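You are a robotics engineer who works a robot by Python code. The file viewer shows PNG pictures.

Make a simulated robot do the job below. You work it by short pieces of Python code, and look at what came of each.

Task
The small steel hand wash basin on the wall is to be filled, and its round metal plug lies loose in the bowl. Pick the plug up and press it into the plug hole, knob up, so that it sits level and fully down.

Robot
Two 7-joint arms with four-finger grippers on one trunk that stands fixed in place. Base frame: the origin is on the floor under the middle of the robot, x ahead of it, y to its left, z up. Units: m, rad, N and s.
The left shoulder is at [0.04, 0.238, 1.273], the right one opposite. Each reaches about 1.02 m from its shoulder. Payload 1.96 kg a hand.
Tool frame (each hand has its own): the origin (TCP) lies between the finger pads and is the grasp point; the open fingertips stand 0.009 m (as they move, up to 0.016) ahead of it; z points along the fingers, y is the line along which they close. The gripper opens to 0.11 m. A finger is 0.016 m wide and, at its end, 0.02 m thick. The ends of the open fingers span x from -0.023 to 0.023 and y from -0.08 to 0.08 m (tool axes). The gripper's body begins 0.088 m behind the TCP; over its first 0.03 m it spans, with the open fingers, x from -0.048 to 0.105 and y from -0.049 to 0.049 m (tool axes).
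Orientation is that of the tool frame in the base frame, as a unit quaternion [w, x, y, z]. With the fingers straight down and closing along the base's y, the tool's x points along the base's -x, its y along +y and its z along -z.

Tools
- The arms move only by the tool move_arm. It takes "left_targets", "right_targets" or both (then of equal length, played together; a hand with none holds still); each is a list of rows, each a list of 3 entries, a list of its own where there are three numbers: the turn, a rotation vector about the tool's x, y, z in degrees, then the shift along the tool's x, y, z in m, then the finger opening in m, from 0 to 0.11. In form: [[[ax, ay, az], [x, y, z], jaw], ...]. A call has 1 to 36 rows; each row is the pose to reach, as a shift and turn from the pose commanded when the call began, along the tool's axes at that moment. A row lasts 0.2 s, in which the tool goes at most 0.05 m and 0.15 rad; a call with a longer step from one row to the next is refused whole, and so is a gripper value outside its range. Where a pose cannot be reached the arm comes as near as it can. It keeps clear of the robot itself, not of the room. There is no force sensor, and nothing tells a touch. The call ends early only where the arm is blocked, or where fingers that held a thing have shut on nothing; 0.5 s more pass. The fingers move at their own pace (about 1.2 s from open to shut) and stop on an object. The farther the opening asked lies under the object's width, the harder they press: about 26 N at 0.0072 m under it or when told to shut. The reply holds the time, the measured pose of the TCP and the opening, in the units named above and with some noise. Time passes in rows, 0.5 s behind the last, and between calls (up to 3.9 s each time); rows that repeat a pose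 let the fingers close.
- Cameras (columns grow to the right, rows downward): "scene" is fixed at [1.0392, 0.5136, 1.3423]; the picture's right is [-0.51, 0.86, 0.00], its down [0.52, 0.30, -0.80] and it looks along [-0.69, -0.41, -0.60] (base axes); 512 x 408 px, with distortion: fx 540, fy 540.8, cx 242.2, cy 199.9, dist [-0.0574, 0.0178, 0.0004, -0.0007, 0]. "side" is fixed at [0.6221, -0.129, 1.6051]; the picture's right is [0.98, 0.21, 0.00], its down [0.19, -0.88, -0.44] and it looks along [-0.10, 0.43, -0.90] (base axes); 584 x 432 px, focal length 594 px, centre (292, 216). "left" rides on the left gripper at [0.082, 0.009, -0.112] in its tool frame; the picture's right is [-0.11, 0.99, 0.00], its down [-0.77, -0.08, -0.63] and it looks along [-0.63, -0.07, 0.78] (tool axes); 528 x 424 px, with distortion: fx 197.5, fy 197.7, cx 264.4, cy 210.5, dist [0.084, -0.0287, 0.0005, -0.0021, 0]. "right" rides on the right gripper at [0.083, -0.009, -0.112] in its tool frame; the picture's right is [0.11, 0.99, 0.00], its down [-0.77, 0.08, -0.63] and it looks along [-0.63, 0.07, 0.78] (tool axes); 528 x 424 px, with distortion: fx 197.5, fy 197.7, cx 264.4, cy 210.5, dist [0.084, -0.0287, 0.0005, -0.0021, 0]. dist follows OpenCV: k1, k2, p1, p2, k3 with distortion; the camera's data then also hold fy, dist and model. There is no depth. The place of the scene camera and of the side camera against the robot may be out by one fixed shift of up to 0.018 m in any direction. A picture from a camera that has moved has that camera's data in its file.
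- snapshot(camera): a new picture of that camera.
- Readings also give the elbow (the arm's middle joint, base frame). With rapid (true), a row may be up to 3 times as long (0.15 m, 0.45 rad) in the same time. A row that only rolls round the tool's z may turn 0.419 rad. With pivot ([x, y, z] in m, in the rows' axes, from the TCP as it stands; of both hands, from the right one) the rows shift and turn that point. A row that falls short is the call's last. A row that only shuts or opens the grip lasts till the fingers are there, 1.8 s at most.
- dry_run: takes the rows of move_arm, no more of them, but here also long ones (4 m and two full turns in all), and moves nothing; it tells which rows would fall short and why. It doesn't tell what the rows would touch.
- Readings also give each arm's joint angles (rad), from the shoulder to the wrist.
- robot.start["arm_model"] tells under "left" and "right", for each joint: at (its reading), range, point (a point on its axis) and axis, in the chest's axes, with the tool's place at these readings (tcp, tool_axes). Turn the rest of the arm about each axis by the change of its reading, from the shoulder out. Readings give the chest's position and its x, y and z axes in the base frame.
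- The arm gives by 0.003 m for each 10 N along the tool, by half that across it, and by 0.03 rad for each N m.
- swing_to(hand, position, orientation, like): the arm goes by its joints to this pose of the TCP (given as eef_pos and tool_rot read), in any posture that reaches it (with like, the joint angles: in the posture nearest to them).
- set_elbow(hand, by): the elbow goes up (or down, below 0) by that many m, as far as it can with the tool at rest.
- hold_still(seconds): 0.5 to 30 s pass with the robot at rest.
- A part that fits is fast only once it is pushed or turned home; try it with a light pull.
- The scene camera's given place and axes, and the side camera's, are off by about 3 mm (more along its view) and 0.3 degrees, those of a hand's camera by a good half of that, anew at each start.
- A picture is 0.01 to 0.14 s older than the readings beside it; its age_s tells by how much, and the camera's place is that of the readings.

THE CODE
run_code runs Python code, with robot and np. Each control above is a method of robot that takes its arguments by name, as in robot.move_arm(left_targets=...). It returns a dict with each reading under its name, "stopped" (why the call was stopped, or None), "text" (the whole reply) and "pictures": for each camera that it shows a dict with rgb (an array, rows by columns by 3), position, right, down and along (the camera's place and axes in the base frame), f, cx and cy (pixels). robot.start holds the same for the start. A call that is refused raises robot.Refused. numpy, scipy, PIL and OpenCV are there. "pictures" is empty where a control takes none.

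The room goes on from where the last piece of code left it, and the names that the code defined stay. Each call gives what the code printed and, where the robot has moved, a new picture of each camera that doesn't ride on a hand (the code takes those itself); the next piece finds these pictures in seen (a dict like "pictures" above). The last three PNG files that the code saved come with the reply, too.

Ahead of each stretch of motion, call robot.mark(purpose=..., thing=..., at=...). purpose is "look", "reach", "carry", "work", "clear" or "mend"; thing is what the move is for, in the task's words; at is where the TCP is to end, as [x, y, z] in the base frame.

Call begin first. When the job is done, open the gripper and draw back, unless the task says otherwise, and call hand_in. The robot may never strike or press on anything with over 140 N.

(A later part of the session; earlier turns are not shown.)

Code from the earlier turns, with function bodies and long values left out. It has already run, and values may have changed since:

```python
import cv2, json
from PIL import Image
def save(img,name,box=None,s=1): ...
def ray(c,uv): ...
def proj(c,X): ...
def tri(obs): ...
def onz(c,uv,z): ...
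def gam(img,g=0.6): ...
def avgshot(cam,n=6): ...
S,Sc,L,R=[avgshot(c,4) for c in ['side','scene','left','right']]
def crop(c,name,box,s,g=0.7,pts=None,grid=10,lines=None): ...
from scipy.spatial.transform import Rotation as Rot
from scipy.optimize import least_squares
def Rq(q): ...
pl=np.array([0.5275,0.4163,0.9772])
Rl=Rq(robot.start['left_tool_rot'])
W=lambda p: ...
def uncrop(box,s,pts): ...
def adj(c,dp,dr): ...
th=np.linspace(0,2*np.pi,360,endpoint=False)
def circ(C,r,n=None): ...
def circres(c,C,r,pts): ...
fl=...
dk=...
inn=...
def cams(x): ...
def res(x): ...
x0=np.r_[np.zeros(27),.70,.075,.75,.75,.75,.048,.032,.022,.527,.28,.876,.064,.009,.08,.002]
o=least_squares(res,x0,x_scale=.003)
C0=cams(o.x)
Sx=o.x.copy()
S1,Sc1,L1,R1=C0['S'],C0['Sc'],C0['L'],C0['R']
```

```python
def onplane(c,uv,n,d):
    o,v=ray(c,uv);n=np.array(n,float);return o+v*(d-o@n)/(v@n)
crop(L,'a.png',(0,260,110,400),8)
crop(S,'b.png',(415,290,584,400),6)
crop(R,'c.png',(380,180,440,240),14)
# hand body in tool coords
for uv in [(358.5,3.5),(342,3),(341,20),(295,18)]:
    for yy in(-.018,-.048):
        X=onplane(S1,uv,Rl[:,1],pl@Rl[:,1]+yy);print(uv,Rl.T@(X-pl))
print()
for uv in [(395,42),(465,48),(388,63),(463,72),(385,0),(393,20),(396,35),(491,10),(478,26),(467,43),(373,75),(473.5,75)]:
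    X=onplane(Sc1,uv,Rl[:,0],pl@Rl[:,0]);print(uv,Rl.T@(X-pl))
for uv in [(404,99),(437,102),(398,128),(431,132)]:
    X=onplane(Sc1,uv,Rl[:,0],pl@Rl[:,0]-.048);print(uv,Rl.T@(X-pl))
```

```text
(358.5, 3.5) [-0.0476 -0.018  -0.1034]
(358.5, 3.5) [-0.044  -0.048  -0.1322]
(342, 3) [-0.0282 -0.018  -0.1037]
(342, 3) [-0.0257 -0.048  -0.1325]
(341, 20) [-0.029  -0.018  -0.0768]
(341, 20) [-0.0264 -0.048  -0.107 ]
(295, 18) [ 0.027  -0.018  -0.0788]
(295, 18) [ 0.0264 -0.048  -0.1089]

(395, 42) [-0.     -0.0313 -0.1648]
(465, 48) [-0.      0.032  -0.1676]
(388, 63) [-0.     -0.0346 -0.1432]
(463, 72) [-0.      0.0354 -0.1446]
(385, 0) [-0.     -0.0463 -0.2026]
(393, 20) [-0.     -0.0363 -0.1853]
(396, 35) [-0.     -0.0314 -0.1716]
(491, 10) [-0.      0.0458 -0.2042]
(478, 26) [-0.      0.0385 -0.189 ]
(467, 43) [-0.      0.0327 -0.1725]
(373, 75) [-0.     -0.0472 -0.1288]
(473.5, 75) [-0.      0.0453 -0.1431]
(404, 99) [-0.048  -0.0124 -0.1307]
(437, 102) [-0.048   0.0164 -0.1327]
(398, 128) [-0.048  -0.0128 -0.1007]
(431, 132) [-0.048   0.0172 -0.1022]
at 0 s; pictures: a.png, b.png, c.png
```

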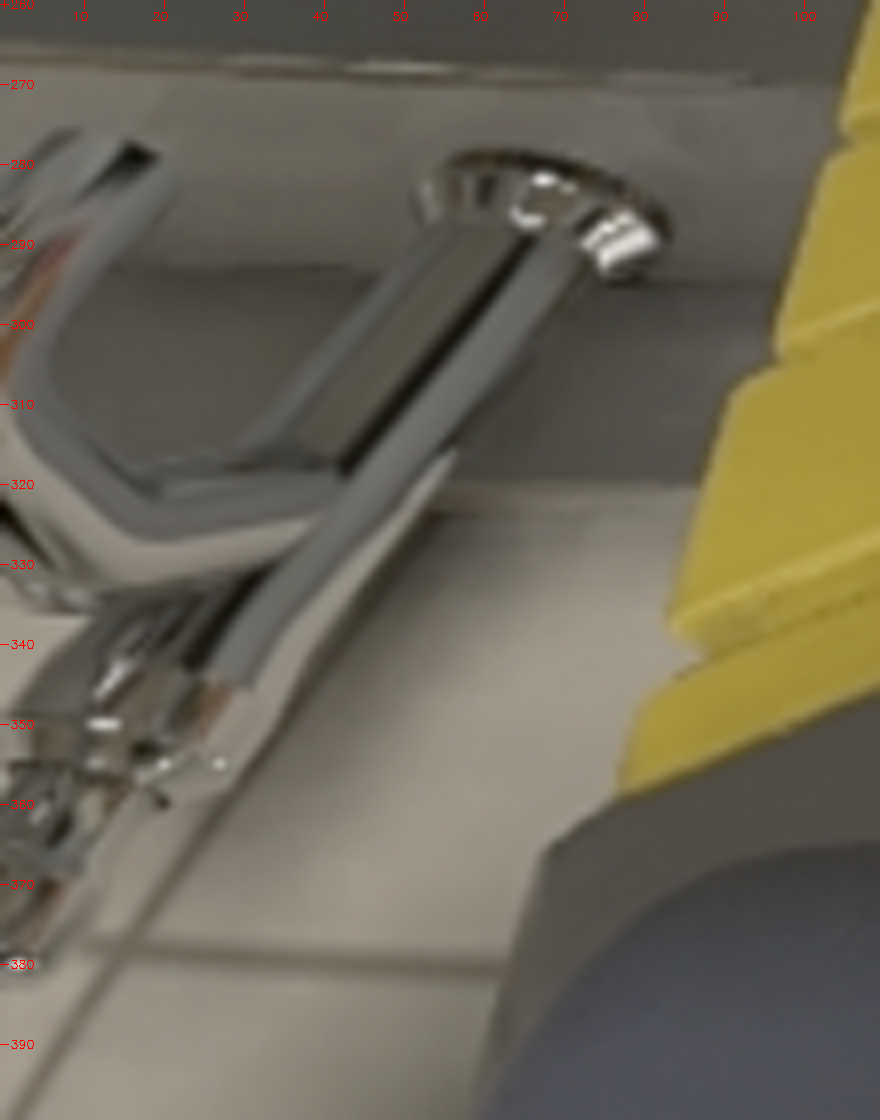

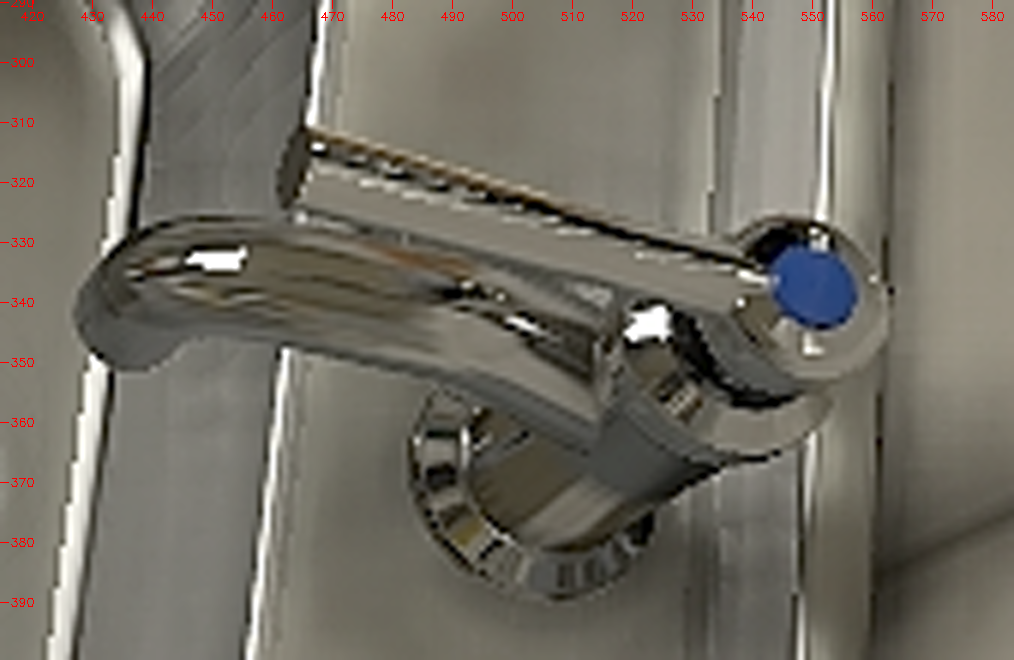

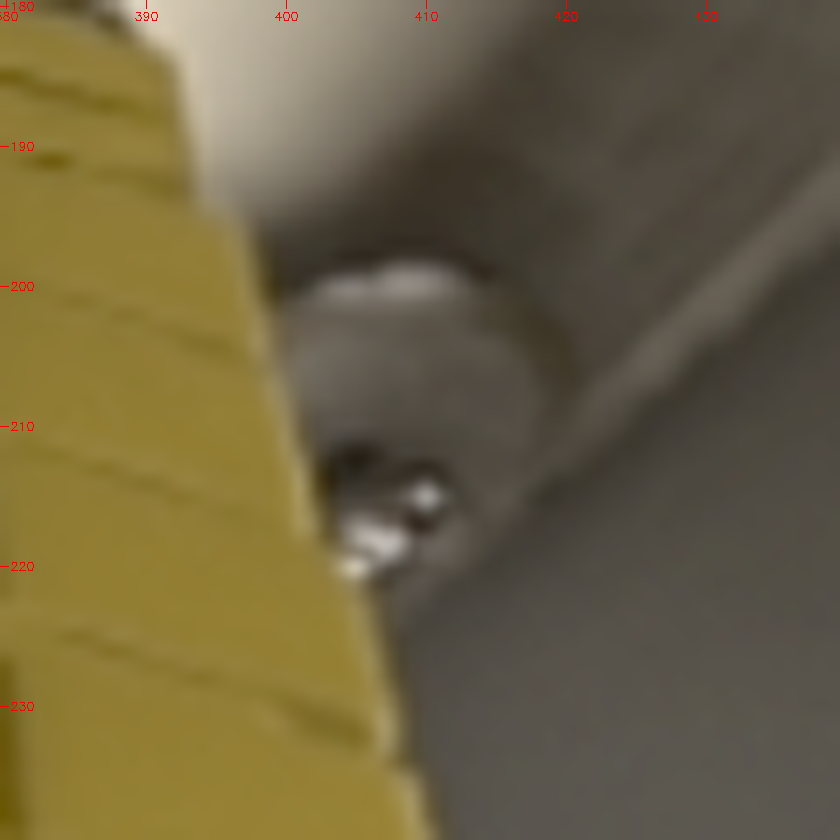

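```python
print('spout L')
for uv in [(14,279),(3,292),(-3,308),(4,320),(18,326),(35,323)]: print(uv,onplane(L1,uv,(0,1,0),.0735))
print('spout S')
for uv in [(427,342),(436,343),(440,337),(452,335),(470,338),(495,345),(515,355)]: print(uv,onplane(S1,uv,(0,1,0),.0735))
print('lever')
for uv in [(550,337),(463,317),(535,339)]: print(uv,onplane(S1,uv,(0,1,0),.0735),onz(S1,uv,1.01))
print('disp',tri([(S1,(522,250)),(Sc1,(88,200))]),tri([(S1,(527,178)),(Sc1,(99,201))]),tri([(S1,(545,153)),(Sc1,(88,151))]))
# plug outline
po=uncrop((340,260),8,[(156,250),(350,430),(527,250),(340,88),(205,365),(480,375),(215,130),(470,130)])
for z in(.75,.755,.76,.765):
    q=least_squares(lambda y:circres(S1,np.array([y[0],y[1],z]),y[2],po),[.68,.18,.035])
    print(z,q.x,q.fun.round(1),circres(Sc1,np.r_[q.x[:2],z],q.x[2],uncrop((55,275),9,[(780,495),(850,418),(980,367)])),circres(R1,np.r_[q.x[:2],z],q.x[2],[(409,198),(420.5,206),(402,199.5)]))
```

```text
spout L
(14, 279) [0.7414 0.0735 0.9145]
(3, 292) [0.7441 0.0735 0.9332]
(-3, 308) [0.7552 0.0735 0.9504]
(4, 320) [0.7774 0.0735 0.9564]
(18, 326) [0.8041 0.0735 0.9533]
(35, 323) [0.8269 0.0735 0.9394]
spout S
(427, 342) [0.731  0.0735 0.915 ]
(436, 343) [0.7407 0.0735 0.9186]
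(440, 337) [0.7396 0.0735 0.944 ]
(452, 335) [0.7491 0.0735 0.96  ]
(470, 338) [0.7678 0.0735 0.9627]
(495, 345) [0.7963 0.0735 0.9569]
(515, 355) [0.8244 0.0735 0.9366]
lever
(550, 337) [0.8313 0.0735 1.0183] [0.8344 0.0764 1.01  ]
(463, 317) [0.7446 0.0735 1.0236] [0.7477 0.0784 1.01  ]
(535, 339) [0.8222 0.0735 1.0032] [0.8198 0.0712 1.01  ]
disp (array([0.7801, 0.172 , 1.0263]), [array([-16. , -15.4]), array([-24.1,   6.6])]) (array([0.7875, 0.2266, 1.0578]), [array([-1.1, -1. ]), array([-1.8,  0.6])]) (array([0.7878, 0.2261, 1.1066]), [array([-1., -1.]), array([-1.6,  0.6])])
0.75 [0.6849 0.1851 0.0342] [ 0.5 -0.1  0.2 -0.6  0.2 -0.5 -0.5  0.9] [0.124  0.4185 0.8269] [0.8893 1.3668 0.2512]
0.755 [0.6845 0.1832 0.034 ] [ 0.5 -0.1  0.2 -0.6  0.2 -0.5 -0.5  0.9] [-2.362  -2.7991 -2.3049] [1.9806 0.7497 1.4922]
0.76 [0.6841 0.1813 0.0338] [ 0.5 -0.1  0.2 -0.6  0.2 -0.5 -0.5  0.9] [-4.5216 -6.0686 -5.431 ] [3.1094 0.3321 2.7606]
0.765 [0.6837 0.1795 0.0336] [ 0.5 -0.1  0.2 -0.6  0.2 -0.5 -0.5  0.9] [-6.0027 -9.4672 -8.5703] [4.2781 0.1961 4.0587]
at 0 s; pictures: none, as the robot has not moved
```

```python
def boxpts(x,y,z,n=7):
    g=np.array(np.meshgrid(np.linspace(*x,n),np.linspace(*y,n),np.linspace(*z,n))).reshape(3,-1).T;return g
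def cyl(r,z,n=36): return circ([0,0,z],r,n)
parts={'body':boxpts((-.027,.027),(-.049,.049),(-.142,-.088),9),'box':boxpts((-.048,-.027),(-.018,.018),(-.135,-.098)),
 'flange':np.vstack([cyl(.036,z) for z in np.linspace(-.14,-.18,6)]),
 'wrist':np.vstack([cyl(r,z) for r,z in[(.04,-.19),(.047,-.203),(.052,-.215),(.055,-.23),(.055,-.245),(.055,-.26),(.05,-.28)]])}
cb=boxpts((-.021,.021),(-.023,.023),(-.023,0.002))
parts['cam']=np.array([.082,0,-.112])+np.outer(cb[:,0],[.777,0,.63])+np.outer(cb[:,1],[0,1,0])+np.outer(cb[:,2],[-.63,0,.777])
parts['fing']=np.vstack([boxpts((-.023,.023),(-.04,.04),(-.01,0),3),boxpts((-.023,.023),(-.05,.05),(-.088,-.08),3)])
def segd(X,a,b):
    a=np.array(a);b=np.array(b);t=np.clip((X-a)@(b-a)/((b-a)@(b-a)),0,1);return np.linalg.norm(X-a-np.outer(t,b-a),axis=1)
sp=[(.741,.0735,.92),(.741,.0735,.94),(.75,.0735,.957),(.77,.0735,.961),(.8,.0735,.955),(.83,.0735,.938)]
def bowl(X):
    z=np.minimum(X[:,2],.872);k=(.872-z)/.11*.016
    hx,hy,rc=.111-k,.162-k,.045
    q=np.stack([abs(X[:,0]-.670)-hx+rc,abs(X[:,1]-.0755)-hy+rc],1)
    d=-(np.linalg.norm(np.maximum(q,0),axis=1)+np.minimum(q.max(1),0)-rc)
    h=X[:,2]-.872
    return np.where(h>0,np.where(d>0,np.hypot(d,h),h),np.maximum(d,h))
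obs={'spout':lambda X:np.min([segd(X,a,b) for a,b in zip(sp,sp[1:])],0)-.011,'lever':lambda X:segd(X,(.75,.0735,1.02),(.83,.0735,1.01))-.009,'bowl':bowl,
 'disp':lambda X:np.linalg.norm(np.maximum(np.maximum(np.array([.783,.14,1.03])-X,X-np.array([.9,.26,1.35])),0),axis=1)}
def clear(p,Rm):
    out={}
    for k,v in parts.items():
        X=p+v@Rm.T
        for n,f in obs.items(): out[k+'-'+n]=f(X).min()
    return sorted([(round(float(v),4),k) for k,v in out.items()])
R0=np.diag([-1.,1,-1])
def ori(yaw,tilt,roll=0): # tilt: body leans toward tool +x
    return Rot.from_euler('z',yaw,degrees=True).as_matrix()@R0@Rot.from_rotvec(np.radians([roll,-tilt,0])).as_matrix()
print(ori(0,10)[:,2])
def tcp_for(K,Rm,g=(0,0,.008)): return np.array(K)-Rm@np.array(g)
for tilt in(8,10,12,14):
  for yaw in(-20,0,10,20,30,40):
    Rm=ori(yaw,tilt);print('drain',tilt,yaw,clear(tcp_for((.7008,.0756,.763),Rm),Rm)[:3],clear(tcp_for((.7008,.0756,.778),Rm),Rm)[:1])
for tilt in(10,12,14):
  for yaw in(20,30,40,50,60):
    Rm=ori(yaw,tilt);print('plug',tilt,yaw,clear(tcp_for((.685,.186,.766),Rm),Rm)[:3])
```

```text
[ 0.1736  0.     -0.9848]
drain 8 -20 [(0.0029, 'box-spout'), (0.0125, 'cam-bowl'), (0.0142, 'flange-spout')] [(-0.001, 'box-spout')]
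drain 8 0 [(0.0044, 'box-spout'), (0.0126, 'cam-bowl'), (0.0148, 'flange-spout')] [(0.0009, 'box-spout')]
drain 8 10 [(0.0038, 'box-spout'), (0.0105, 'cam-bowl'), (0.0145, 'flange-spout')] [(0.0001, 'box-spout')]
drain 8 20 [(0.002, 'box-spout'), (0.0125, 'cam-bowl'), (0.0141, 'flange-spout')] [(-0.0021, 'box-spout')]
drain 8 30 [(0.0004, 'box-spout'), (0.0127, 'flange-spout'), (0.0174, 'body-spout')] [(-0.0044, 'box-spout')]
drain 8 40 [(0.002, 'box-spout'), (0.0112, 'flange-spout'), (0.0132, 'body-spout')] [(-0.0015, 'box-spout')]
drain 10 -20 [(0.0069, 'box-spout'), (0.0084, 'cam-bowl'), (0.0192, 'flange-spout')] [(0.0038, 'box-spout')]
drain 10 0 [(0.0082, 'cam-bowl'), (0.0085, 'box-spout'), (0.0199, 'flange-spout')] [(0.0055, 'box-spout')]
drain 10 10 [(0.0062, 'cam-bowl'), (0.0078, 'box-spout'), (0.0196, 'flange-spout')] [(0.0047, 'box-spout')]
drain 10 20 [(0.0057, 'box-spout'), (0.0084, 'cam-bowl'), (0.0188, 'flange-spout')] [(0.0026, 'box-spout')]
drain 10 30 [(0.0033, 'box-spout'), (0.0145, 'cam-bowl'), (0.0174, 'flange-spout')] [(-0.0, 'box-spout')]
drain 10 40 [(0.0031, 'box-spout'), (0.0158, 'flange-spout'), (0.0184, 'body-spout')] [(0.0002, 'box-spout')]
drain 12 -20 [(0.0044, 'cam-bowl'), (0.0114, 'box-spout'), (0.0244, 'flange-spout')] [(0.0074, 'cam-bowl')]
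drain 12 0 [(0.004, 'cam-bowl'), (0.0132, 'box-spout'), (0.0251, 'flange-spout')] [(0.0071, 'cam-bowl')]
drain 12 10 [(0.0021, 'cam-bowl'), (0.0123, 'box-spout'), (0.0248, 'flange-spout')] [(0.0057, 'cam-bowl')]
drain 12 20 [(0.0044, 'cam-bowl'), (0.0102, 'box-spout'), (0.0238, 'flange-spout')] [(0.0069, 'box-spout')]
drain 12 30 [(0.0074, 'box-spout'), (0.0108, 'cam-bowl'), (0.0223, 'flange-spout')] [(0.0041, 'box-spout')]
drain 12 40 [(0.006, 'box-spout'), (0.0205, 'flange-spout'), (0.0211, 'cam-bowl')] [(0.0032, 'box-spout')]
drain 14 -20 [(0.0005, 'cam-bowl'), (0.0163, 'box-spout'), (0.0296, 'flange-spout')] [(0.0027, 'cam-bowl')]
drain 14 0 [(-0.0, 'cam-bowl'), (0.0181, 'box-spout'), (0.0304, 'flange-spout')] [(0.0021, 'cam-bowl')]
drain 14 10 [(-0.0019, 'cam-bowl'), (0.0172, 'box-spout'), (0.03, 'flange-spout')] [(0.0003, 'cam-bowl')]
drain 14 20 [(0.0005, 'cam-bowl'), (0.015, 'box-spout'), (0.0289, 'flange-spout')] [(0.0027, 'cam-bowl')]
drain 14 30 [(0.0072, 'cam-bowl'), (0.0121, 'box-spout'), (0.0273, 'flange-spout')] [(0.0085, 'box-spout')]
drain 14 40 [(0.0099, 'box-spout'), (0.0178, 'cam-bowl'), (0.025, 'fing-bowl')] [(0.0067, 'box-spout')]
plug 10 20 [(-0.0071, 'fing-bowl'), (-0.0045, 'cam-bowl'), (0.0011, 'body-bowl')]
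plug 10 30 [(-0.0075, 'fing-bowl'), (-0.0009, 'cam-bowl'), (0.0031, 'body-bowl')]
plug 10 40 [(-0.0065, 'fing-bowl'), (0.0066, 'body-bowl'), (0.0091, 'cam-bowl')]
plug 10 50 [(-0.0042, 'fing-bowl'), (0.0114, 'body-bowl'), (0.019, 'box-bowl')]
plug 10 60 [(-0.0006, 'fing-bowl'), (0.0174, 'body-bowl'), (0.0188, 'box-bowl')]
plug 12 20 [(-0.0083, 'cam-bowl'), (-0.0068, 'fing-bowl'), (0.0023, 'body-bowl')]
plug 12 30 [(-0.0071, 'fing-bowl'), (-0.0046, 'cam-bowl'), (0.0049, 'body-bowl')]
plug 12 40 [(-0.0061, 'fing-bowl'), (0.0057, 'cam-bowl'), (0.0089, 'body-bowl')]
plug 12 50 [(-0.0038, 'fing-bowl'), (0.0141, 'body-bowl'), (0.0197, 'cam-bowl')]
plug 12 60 [(-0.0001, 'fing-bowl'), (0.0205, 'body-bowl'), (0.0223, 'box-bowl')]
plug 14 20 [(-0.0124, 'cam-bowl'), (-0.0065, 'fing-bowl'), (0.0035, 'body-bowl')]
plug 14 30 [(-0.0082, 'cam-bowl'), (-0.0068, 'fing-bowl'), (0.0067, 'body-bowl')]
plug 14 40 [(-0.0057, 'fing-bowl'), (0.0025, 'cam-bowl'), (0.0111, 'body-bowl')]
plug 14 50 [(-0.0033, 'fing-bowl'), (0.0168, 'body-bowl'), (0.0168, 'cam-bowl')]
plug 14 60 [(0.0004, 'fing-bowl'), (0.0235, 'body-bowl'), (0.0258, 'box-bowl')]
at 0 s; pictures: none, as the robot has not moved
```

```python
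from scipy.spatial.transform import Slerp
def meas(n=8):
    rs=[robot.snapshot(camera='left') for _ in range(n)]
    p=np.mean([r['left_eef_pos'] for r in rs],0)
    Rm=Rot.from_matrix([Rq(r['left_tool_rot']) for r in rs]).mean().as_matrix()
    c=dict(rs[-1]['pictures']['left']);ps=[r['pictures']['left'] for r in rs]
    c['rgb']=np.mean([q['rgb'] for q in ps],0).round().astype(np.uint8)
    for k in ['position','right','down','along']: c[k]=np.mean([q[k] for q in ps],0)
    c['p']=p;c['R']=Rm;c['w']=np.mean([r['left_grip_width'] for r in rs]);c['q']=rs[-1]['left_joint angles']
    return c
m=meas(12);cmd={'p':m['p'].copy(),'R':m['R'].copy()};print(cmd)
def rows_of(poses):
    return [[Rot.from_matrix(cmd['R'].T@Rm).as_rotvec(degrees=True).tolist(),(cmd['R'].T@(np.array(p)-cmd['p'])).tolist(),float(j)] for p,Rm,j in poses]
def go(poses):
    r=robot.move_arm(left_targets=rows_of(poses))
    cmd['p']=np.array(poses[-1][0]);cmd['R']=poses[-1][1]
    print('stopped',r['stopped'],r['left_eef_pos'],r['left_grip_width'],r['left_joint angles'],r['left_elbow'])
    return r
def ease(n): t=np.arange(1,n+1)/n;return t*t*(3-2*t)
def line(p1,R1_,j0,j1,n,via=None,p0=None,R0_=None):
    p0=cmd['p'] if p0 is None else np.array(p0);R0_=cmd['R'] if R0_ is None else R0_
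    sl=Slerp([0,1],Rot.from_matrix([R0_,R1_]));p1=np.array(p1);v=(p0+p1)/2 if via is None else np.array(via)
    return [((1-s)**2*p0+2*s*(1-s)*v+s*s*p1,sl(min(s,1)).as_matrix(),j0+(j1-j0)*s) for s in ease(n)]
path=line((.635,.215,.925),ori(48,7),.11,.04,10,via=(.585,.30,.975))
full=path+line(tcp_for((.685,.186,.768),ori(80,11)),ori(80,11),.04,.04,10,via=(.68,.17,.89),p0=path[-1][0],R0_=path[-1][1])
for p,Rm,j in full: print(p,clear(p,Rm)[:2])
print(robot.dry_run(left_targets=rows_of(full+[(tcp_for((.7008,.0756,.763),ori(0,11)),ori(0,11),.02)]))['text'])
```

```text
Traceback (most recent call last):
  File "code10", line 12, in <module>
    m=meas(12);cmd={'p':m['p'].copy(),'R':m['R'].copy()};print(cmd)
  File "code10", line 5, in meas
    p=np.mean([r['left_eef_pos'] for r in rs],0)
               ~^^^^^^^^^^^^^^^^
KeyError: 'left_eef_pos'
at 0 s; pictures: none, as the robot has not moved
```

```python
r=robot.snapshot(camera='left');print(r.keys(),r['text'])
print([robot.snapshot(camera='left')['pictures']['left']['position'] for _ in range(3)])
am=robot.start['arm_model']['left']
cmd={'p':np.array([0.5276,0.4162,0.9773]),'R':ori(10.95,0)}
print(Rl,cmd['R'])
def rows_of(poses):
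    return [[Rot.from_matrix(cmd['R'].T@Rm).as_rotvec(degrees=True).tolist(),(cmd['R'].T@(np.array(p)-cmd['p'])).tolist(),float(j)] for p,Rm,j in poses]
def go(poses):
    r=robot.move_arm(left_targets=rows_of(poses))
    cmd['p']=np.array(poses[-1][0]);cmd['R']=poses[-1][1]
    print('stopped',r['stopped'],r['left_eef_pos'],r['left_grip_width'],r['left_joint angles'],r['left_elbow'])
    print('err',np.array(r['left_eef_pos'])-cmd['p'],Rot.from_matrix(cmd['R'].T@Rq(r['left_tool_rot'])).as_rotvec(degrees=True))
    return r
def ease(n): t=np.arange(1,n+1)/n;return t*t*(3-2*t)
def line(p1,R1_,j0,j1,n,via=None,p0=None,R0_=None):
    p0=cmd['p'] if p0 is None else np.array(p0);R0_=cmd['R'] if R0_ is None else R0_
    sl=Slerp([0,1],Rot.from_matrix([R0_,R1_]));p1=np.array(p1);v=(p0+p1)/2 if via is None else np.array(via)
    return [((1-s)**2*p0+2*s*(1-s)*v+s*s*p1,sl(min(s,1)).as_matrix(),j0+(j1-j0)*s) for s in ease(n)]
path=line((.635,.215,.925),ori(48,7),.11,.04,10,via=(.585,.30,.975))
full=path+line(tcp_for((.685,.186,.768),ori(80,11)),ori(80,11),.04,.04,10,via=(.68,.17,.89),p0=path[-1][0],R0_=path[-1][1])
for p,Rm,j in full: print(p,clear(p,Rm)[:2])
print(robot.dry_run(left_targets=rows_of(full+[(tcp_for((.7008,.0756,.763),ori(0,11)),ori(0,11),.02)]))['text'])
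```

```text
dict_keys(['stopped', 'text', 'taken', 'pictures']) taken
[array([0.4434, 0.4113, 1.0897]), array([0.4434, 0.4113, 1.0897]), array([0.4434, 0.4113, 1.0897])]
[[-0.9816 -0.1912  0.002 ]
 [-0.1912  0.9816  0.0002]
 [-0.002  -0.0002 -1.    ]] [[-0.9818 -0.19    0.    ]
 [-0.19    0.9818  0.    ]
 [ 0.      0.     -1.    ]]
[0.5308 0.4097 0.9771] [(0.105, 'fing-bowl'), (0.193, 'body-bowl')]
[0.5395 0.3924 0.9763] [(0.1039, 'fing-bowl'), (0.1918, 'body-bowl')]
[0.5521 0.3675 0.9741] [(0.1012, 'fing-bowl'), (0.189, 'body-bowl')]
[0.5671 0.3383 0.9698] [(0.0964, 'fing-bowl'), (0.1795, 'body-disp')]
[0.5832 0.3078 0.9631] [(0.0893, 'fing-bowl'), (0.1572, 'body-disp')]
[0.5989 0.2787 0.9543] [(0.0802, 'fing-bowl'), (0.1392, 'body-disp')]
[0.6131 0.2532 0.9444] [(0.0702, 'fing-bowl'), (0.1239, 'body-disp')]
[0.6245 0.233  0.9349] [(0.0605, 'fing-bowl'), (0.1119, 'body-disp')]
[0.6322 0.2198 0.9278] [(0.0532, 'fing-bowl'), (0.1044, 'body-disp')]
[0.635 0.215 0.925] [(0.0511, 'fing-bowl'), (0.1017, 'body-disp')]
[0.6375 0.2125 0.923 ] [(0.05, 'fing-bowl'), (0.0991, 'body-disp')]
[0.6439 0.2063 0.9169] [(0.0454, 'fing-bowl'), (0.0926, 'body-disp')]
[0.6526 0.1983 0.9062] [(0.0375, 'fing-bowl'), (0.0839, 'body-disp')]
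[0.6617 0.1907 0.8906] [(0.0231, 'fing-bowl'), (0.0749, 'fing-spout')]
[0.6699 0.1849 0.8702] [(0.0148, 'fing-bowl'), (0.0596, 'body-spout')]
[0.6764 0.1817 0.8464] [(0.0171, 'fing-bowl'), (0.0493, 'body-spout')]
[0.6808 0.181  0.8215] [(0.0165, 'fing-bowl'), (0.0426, 'body-spout')]
[0.6833 0.1821 0.7987] [(0.0141, 'fing-bowl'), (0.0379, 'wrist-lever')]
[0.6844 0.1837 0.7822] [(0.0116, 'fing-bowl'), (0.0271, 'box-bowl')]
[0.6847 0.1845 0.7759] [(0.0105, 'fing-bowl'), (0.0237, 'box-bowl')]
every row is in reach
at 0 s; pictures: scene, side
```

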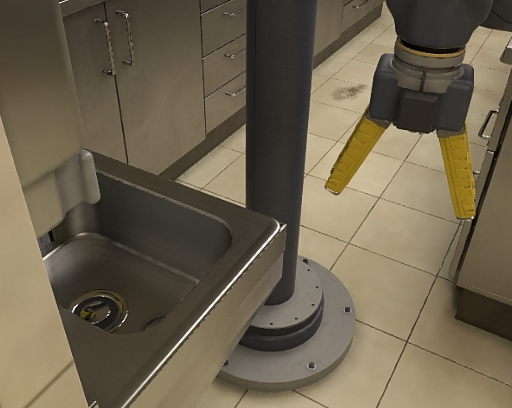

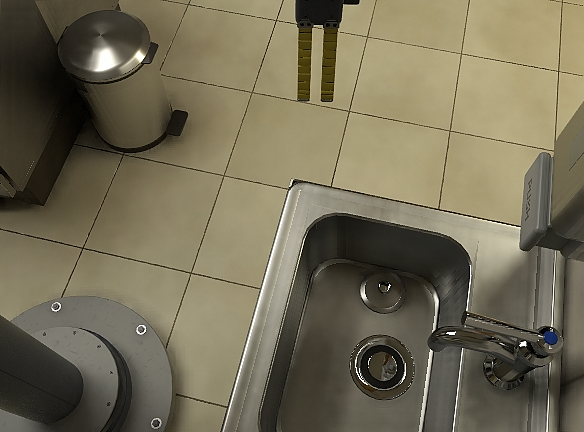

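```python
tgt=(.655,.18,.885)
path=line(tgt,ori(48,7),.11,.04,11,via=(.62,.23,.98))
print(min(clear(p,Rm)[0] for p,Rm,j in path))
robot.mark(purpose='reach',thing='plug',at=[.685,.185,.776])
r=go(path)
La=avgshot('left',4);Sa=avgshot('side',3);Sca=avgshot('scene',3);ra=r
print({k:v for k,v in La.items() if k!='rgb'})
crop(La,'a.png',(0,0,528,424),2,grid=50)
```

```text
(0.021, 'fing-bowl')
stopped None [0.6543, 0.1813, 0.8841] 0.0407 [1.052, 0.473, -1.145, 1.515, 1.705, -2.122, 2.463] [0.4026, 0.4106, 1.0803]
err [-0.0007  0.0013 -0.0009] [ 0.3417 -0.2511 -0.0158]
{'position': array([0.5821, 0.1164, 0.9861]), 'right': array([-0.6683,  0.7438,  0.0088]), 'down': array([0.5194, 0.4582, 0.7214]), 'along': array([ 0.5326,  0.4866, -0.6925]), 'f': 197.5, 'cx': 264.4, 'cy': 210.5, 'fy': 197.7, 'dist': array([ 0.084 , -0.0287,  0.0005, -0.0021,  0.    ]), 'model': 'radial', 'age_s': 0.034}
at 3 s; pictures: scene, side, a.png
```

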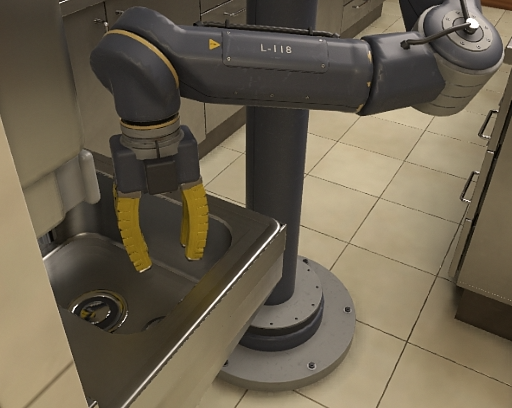

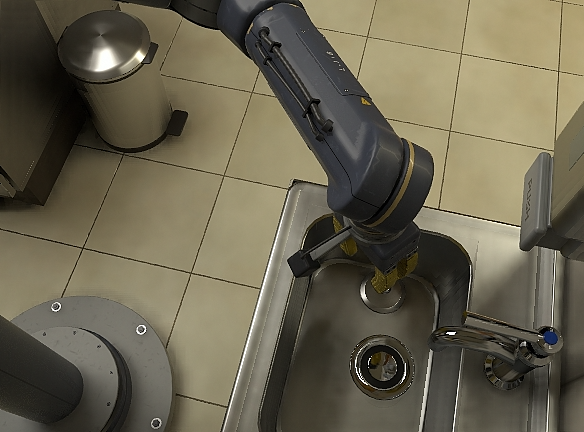

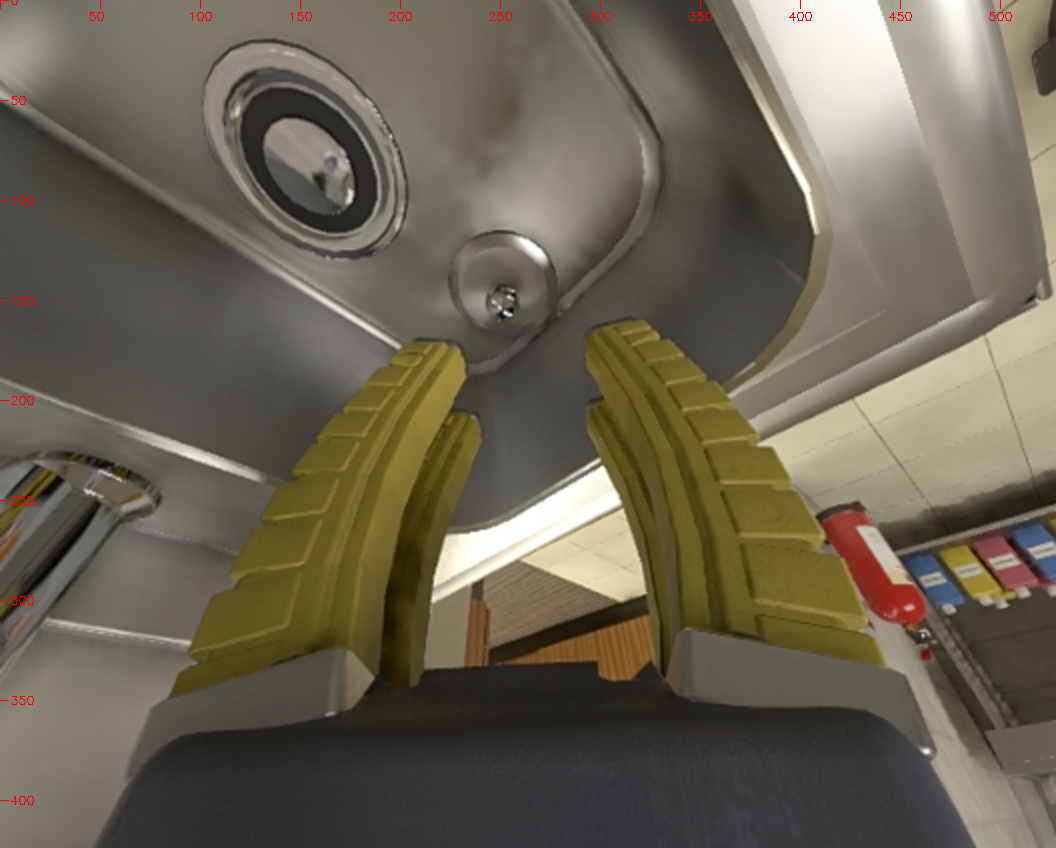

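```python
crop(La,'a.png',(215,105,290,180),13,g=.8)
crop(La,'b.png',(90,10,215,140),8,g=.8)
crop(Sca,'c.png',(80,0,250,290),4,g=.7)
```

```text
at 3 s; pictures: a.png, b.png, c.png
```

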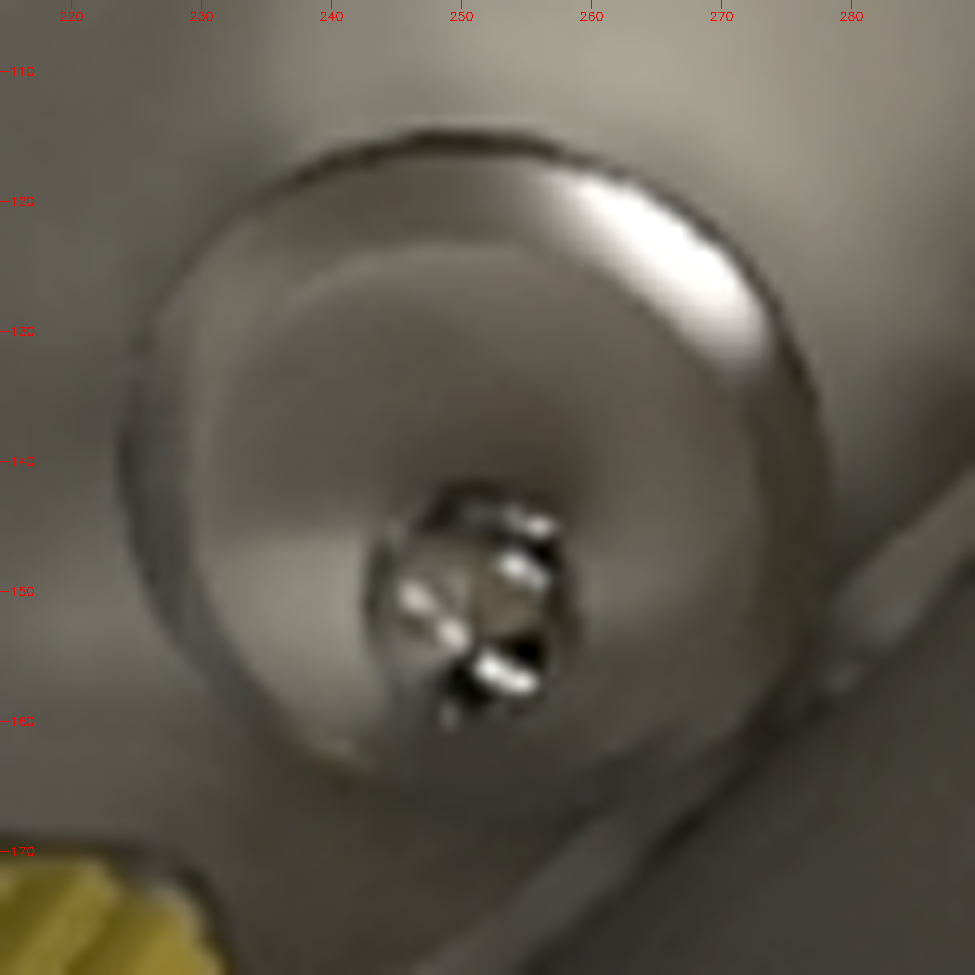

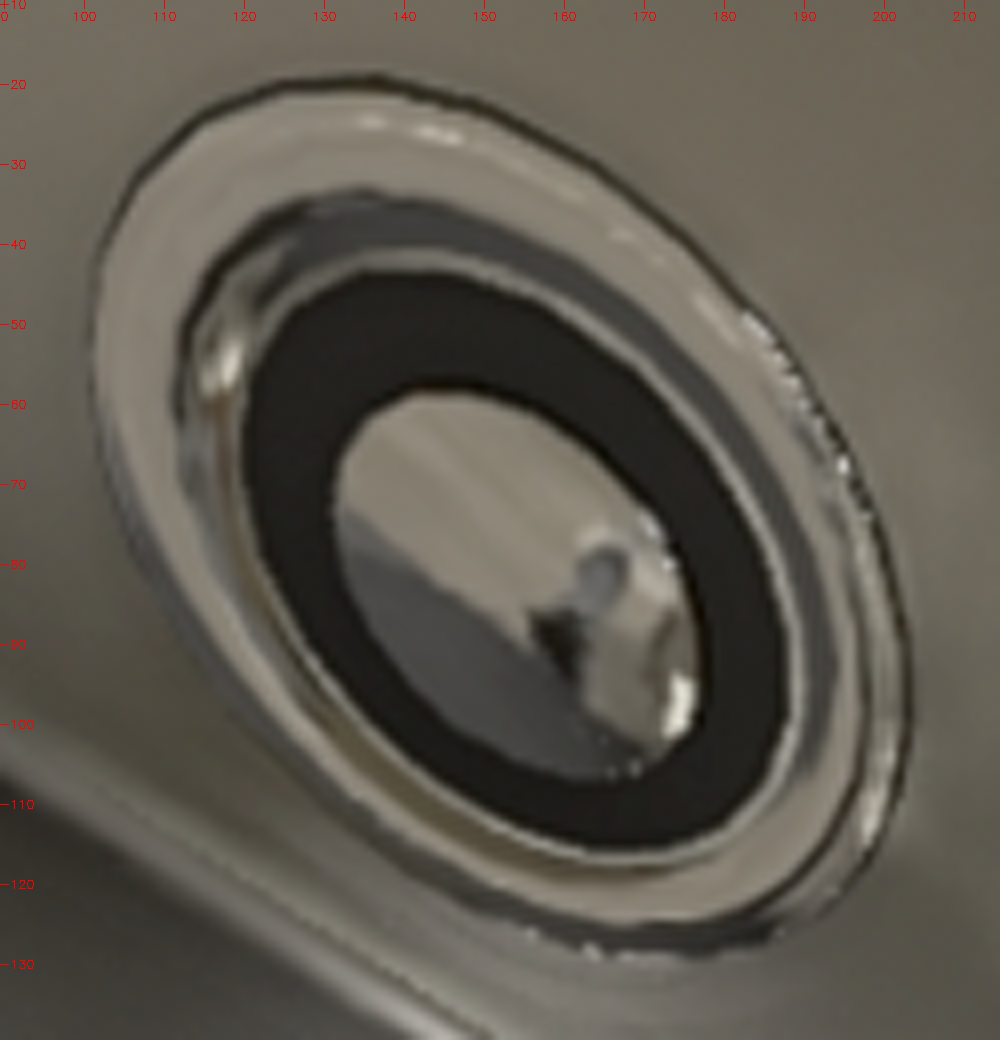

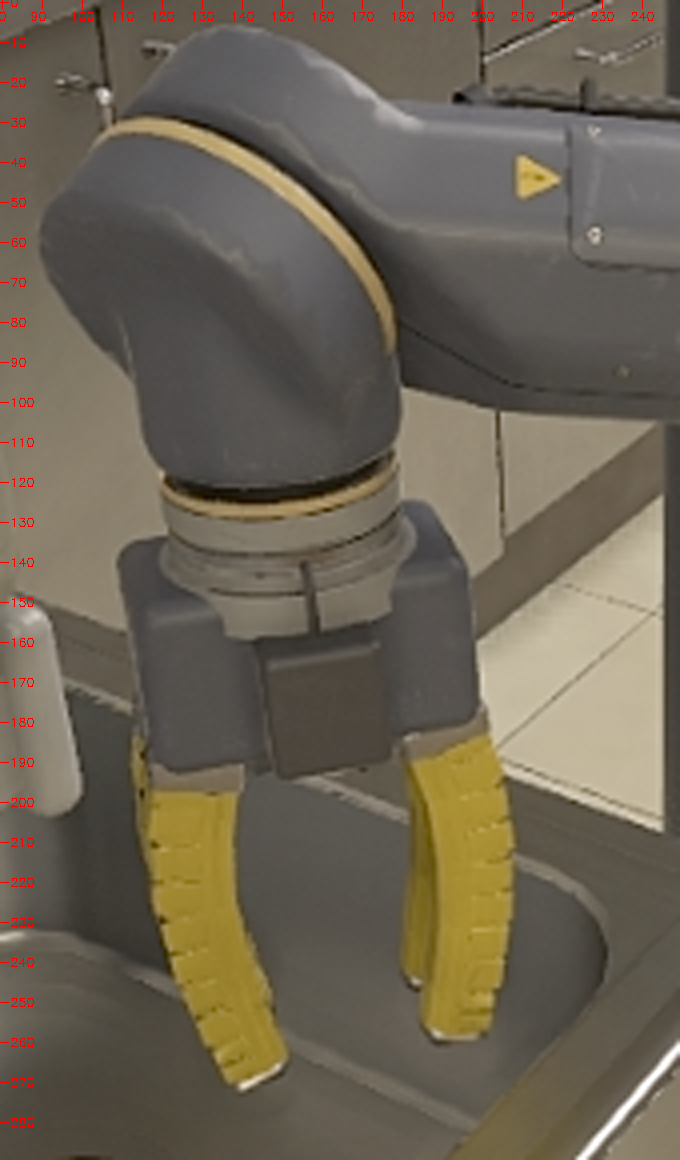

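```python
Ra=avgshot('right',3)
crop(Sa,'a.png',(275,130,450,320),6,g=.55)
crop(Ra,'b.png',(264,100,528,424),3,g=.7)
```

```text
at 3 s; pictures: a.png, b.png
```

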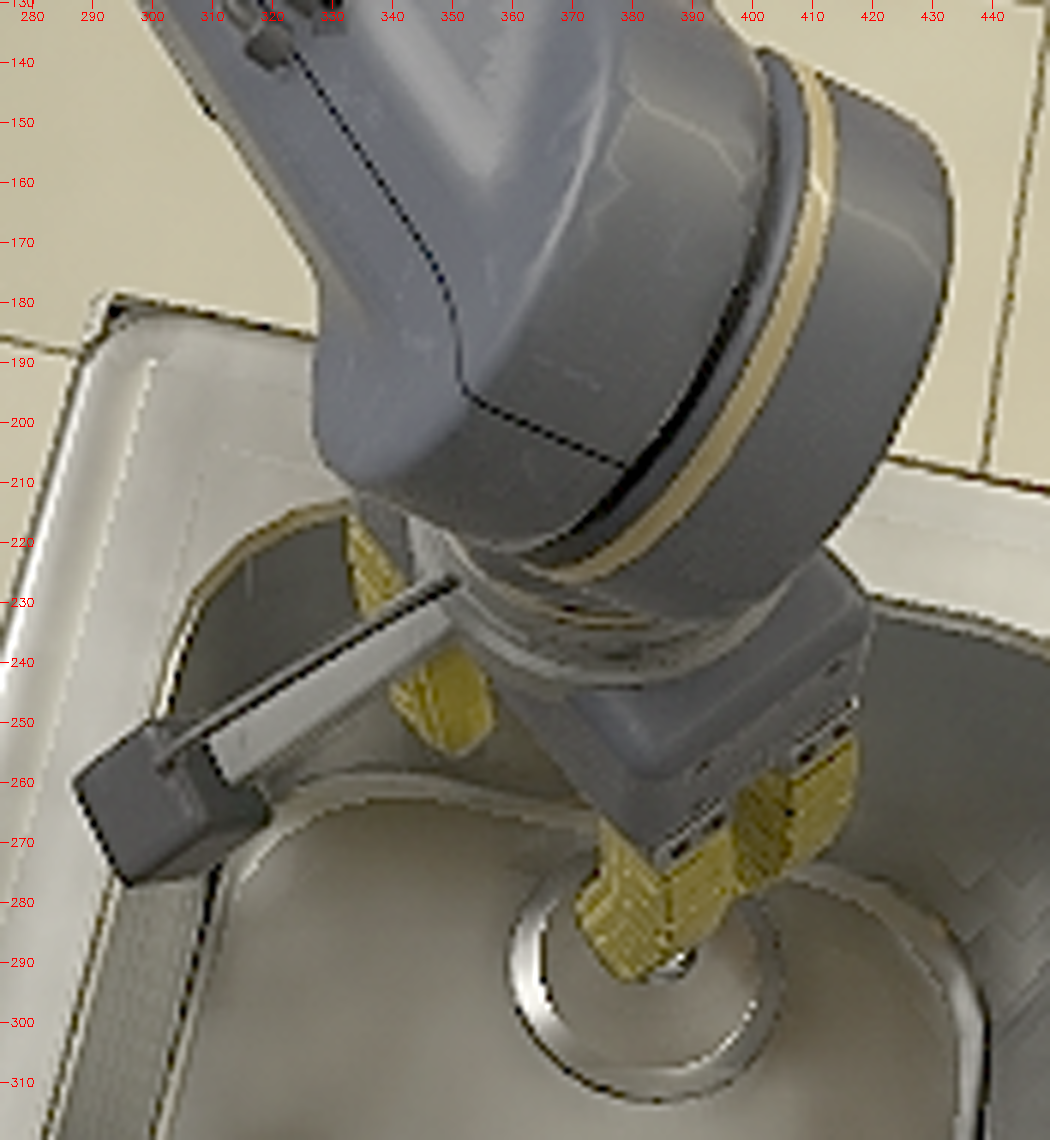

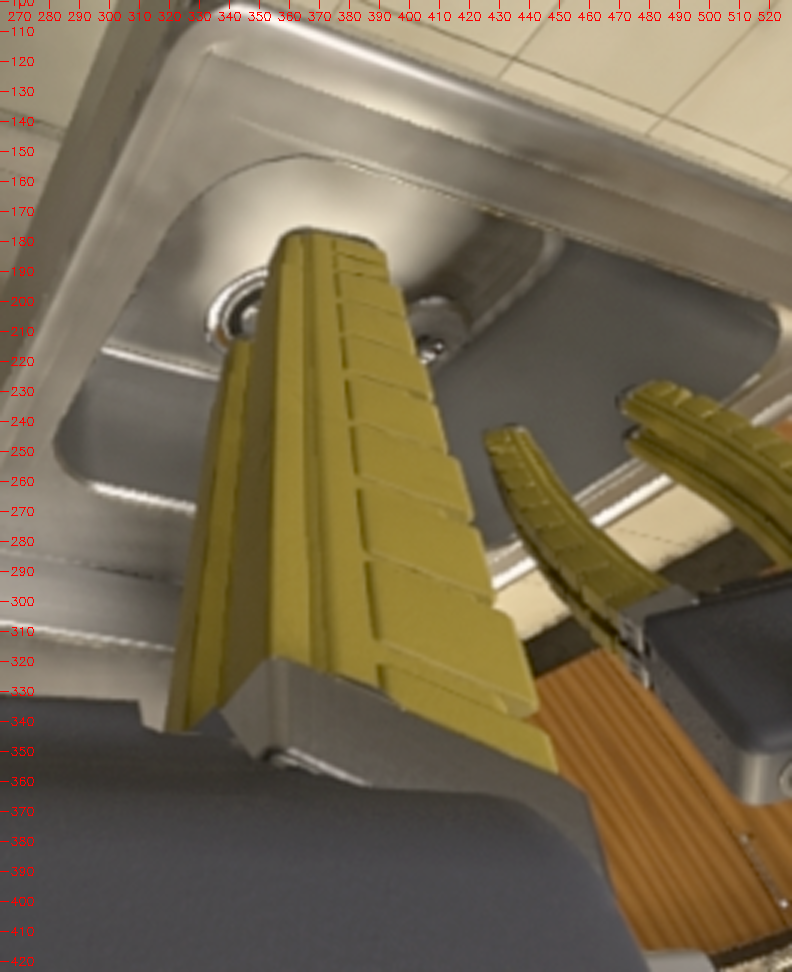

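```python
fl['La']=uncrop((90,10),8,[(92,340),(135,185),(250,95),(370,78),(520,128),(700,265),(830,440),(912,690),(870,860),(780,935),(650,955),(470,905),(290,770),(150,560)])
dk['La']=uncrop((90,10),8,[(242,460),(280,325),(400,270),(540,308),(690,440),(770,590),(790,690),(750,805),(630,852),(500,812),(360,700),(275,570)])
inn['La']=uncrop((90,10),8,[(333,505),(365,420),(450,390),(560,425),(660,525),(699,670),(675,750),(605,781),(500,750),(385,640)])
poL=uncrop((215,105),13,[(118,460),(150,310),(270,190),(450,132),(620,170),(770,310),(832,490),(800,660),(135,590),(205,690)])
ptL=uncrop((215,105),13,[(190,470),(260,310),(440,243),(620,285),(745,420),(765,550),(240,700),(330,770)])
ptS=uncrop((340,260),8,[(198,245),(240,345),(350,387),(440,362),(488,290),(210,180)])
poSc=uncrop((55,275),9,[(780,495),(850,418),(980,367)])
pa=np.array(ra['left_eef_pos']);Ra_=Rq(ra['left_tool_rot'])
def hand(c,Rm,x): return adj(c,Rm@Rl.T@x[15:18],Rm@Rl.T@x[18:21])
def circres3(c,C,n,r,pts):
    out=[]
    for p in pts:
        X=onplane(c,p,n,C@n);d=X-C;Y=C+d/np.linalg.norm(d)*r
        t=np.cross(n,d);t/=np.linalg.norm(t)
        a,b=proj(c,[Y,Y+1e-4*t]);tt=(b-a)/np.linalg.norm(b-a)
        e=np.array(p)-a;out.append(tt[0]*e[1]-tt[1]*e[0])
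    return np.array(out)
def nrm(a,b): v=np.array([a,b,1.]);return v/np.linalg.norm(v)
def res2(x):
    r=[res(x[:42])];C=cams(x);y=x[27:]
    w=x[42:];Pc=w[:3];n=nrm(w[3],w[4]);r.append(w[3:5]/.05)
    r+=[circres3(C['La'],Pc,n,w[5],poL)/.5,circres3(C['S'],Pc,n,w[5],po)/.6,circres3(C['Sc'],Pc,n,w[5],poSc)/.8,circres3(C['R'],Pc,n,w[5],[(409,198),(420.5,206),(402,199.5)])/.8]
    r+=[circres3(C['La'],Pc+n*w[6],n,w[7],ptL)/.7,circres3(C['S'],Pc+n*w[6],n,w[7],ptS)/.7]
    K=Pc+n*w[8]
    r+=[(proj(C['La'],K)[0]-(250.7,151))/.7,(proj(C['S'],K)[0]-(384,286.5))/.6,(proj(C['R'],K)[0]-(407,216.2))/.8]
    return np.concatenate(r)
_cams=cams
def cams(x):
    C=_cams(x);C['La']=hand(La,Ra_,x);return C
o=least_squares(res2,np.r_[Sx,.685,.1855,.75,0,0,.034,.005,.027,.02],x_scale=.003)
print(o.cost,len(o.fun));print(o.x[:27].reshape(-1,3));print(o.x[27:42],o.x[42:])
print(np.sqrt(np.diag(np.linalg.inv(o.jac.T@o.jac)))[27:])
X2=o.x.copy();C=cams(X2);print(o.fun[-6:])
w=X2[42:];print('knob',w[:3]+nrm(w[3],w[4])*w[8])
# finger shape
for uv in uncrop((80,0),4,[(288,1063),(240,1092),(424,1032),(490,1036),(240,800),(240,900),(262,980),(148,860),(168,960),(438,880),(513,860),(432,960)]):
    X=onplane(C['Sc'],uv,Ra_[:,0],pa@Ra_[:,0]-.023);print(np.round(uv),Ra_.T@(X-pa))
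for uv in [(231,175),(203,172),(293,166),(322,160)]:
    X=onplane(C['La'],uv,Ra_[:,0],pa@Ra_[:,0]+.023);print(np.round(uv),Ra_.T@(X-pa))
for uv in uncrop((80,0),4,[(265,660),(380,642),(278,778),(392,760)]):
    X=onplane(C['Sc'],uv,Ra_[:,0],pa@Ra_[:,0]-.048);print(np.round(uv),Ra_.T@(X-pa))
for uv in uncrop((80,0),4,[(40,230),(60,290),(130,380),(95,150)]):
    X=onplane(C['Sc'],uv,Ra_[:,0],pa@Ra_[:,0]);print(np.round(uv),Ra_.T@(X-pa))
```

```text
49.10142745919572 205
[[-0.0066 -0.0016 -0.0144]
 [ 0.0005  0.001   0.0012]
 [ 0.0027  0.001   0.002 ]
 [-0.0009 -0.0011 -0.0021]
 [-0.0004 -0.002  -0.0025]
 [ 0.0004 -0.0014 -0.0012]
 [ 0.0011  0.0023  0.0014]
 [ 0.0006  0.0009  0.0005]
 [ 0.0018 -0.0011 -0.0004]]
[0.6995 0.0774 0.7488 0.749  0.7511 0.0452 0.0305 0.0206 0.5231 0.2795
 0.8688 0.0631 0.007  0.0802 0.0003] [ 0.6832  0.1866  0.7529 -0.0262 -0.0166  0.0341  0.0063  0.0277  0.0179]
[0.0007 0.0008 0.0015 0.0015 0.0015 0.0002 0.0002 0.0001 0.0011 0.0012
 0.002  0.0009 0.0014 0.0007 0.0016 0.0007 0.0007 0.0017 0.0187 0.0217
 0.0003 0.0011 0.0003 0.0013]
[ 0.0193  0.5739 -0.6204  0.8483 -0.0602  0.208 ]
knob [0.6827 0.1863 0.7708]
[152. 265.] [-0.023  -0.0223  0.0058]
[140. 273.] [-0.023  -0.0374  0.0126]
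[186. 258.] [-0.023   0.0189  0.0048]
[202. 259.] [-0.023   0.0389  0.0112]
[140. 200.] [-0.023  -0.0249 -0.0843]
[140. 225.] [-0.023  -0.0289 -0.0527]
[145. 245.] [-0.023  -0.0262 -0.0249]
[117. 215.] [-0.023  -0.052  -0.0709]
[122. 240.] [-0.023  -0.0513 -0.0377]
[189. 220.] [-0.023   0.0277 -0.0469]
[208. 215.] [-0.023   0.0501 -0.0488]
[188. 240.] [-0.023   0.0236 -0.0201]
[231 175] [ 0.023  -0.0195  0.0019]
[203 172] [ 0.023  -0.0396  0.0097]
[293 166] [0.023  0.0208 0.006 ]
[322 160] [0.023  0.0401 0.0102]
[146. 165.] [-0.048  -0.0153 -0.1367]
[175. 160.] [-0.048   0.0144 -0.1365]
[149. 194.] [-0.048  -0.0161 -0.1026]
[178. 190.] [-0.048   0.0142 -0.102 ]
[90. 57.] [ 0.     -0.0515 -0.2391]
[95. 72.] [ 0.     -0.0491 -0.2237]
[112.  95.] [-0.     -0.0355 -0.1983]
[103.  37.] [-0.     -0.0354 -0.2568]
at 3 s; pictures: none, as the robot has not moved
```

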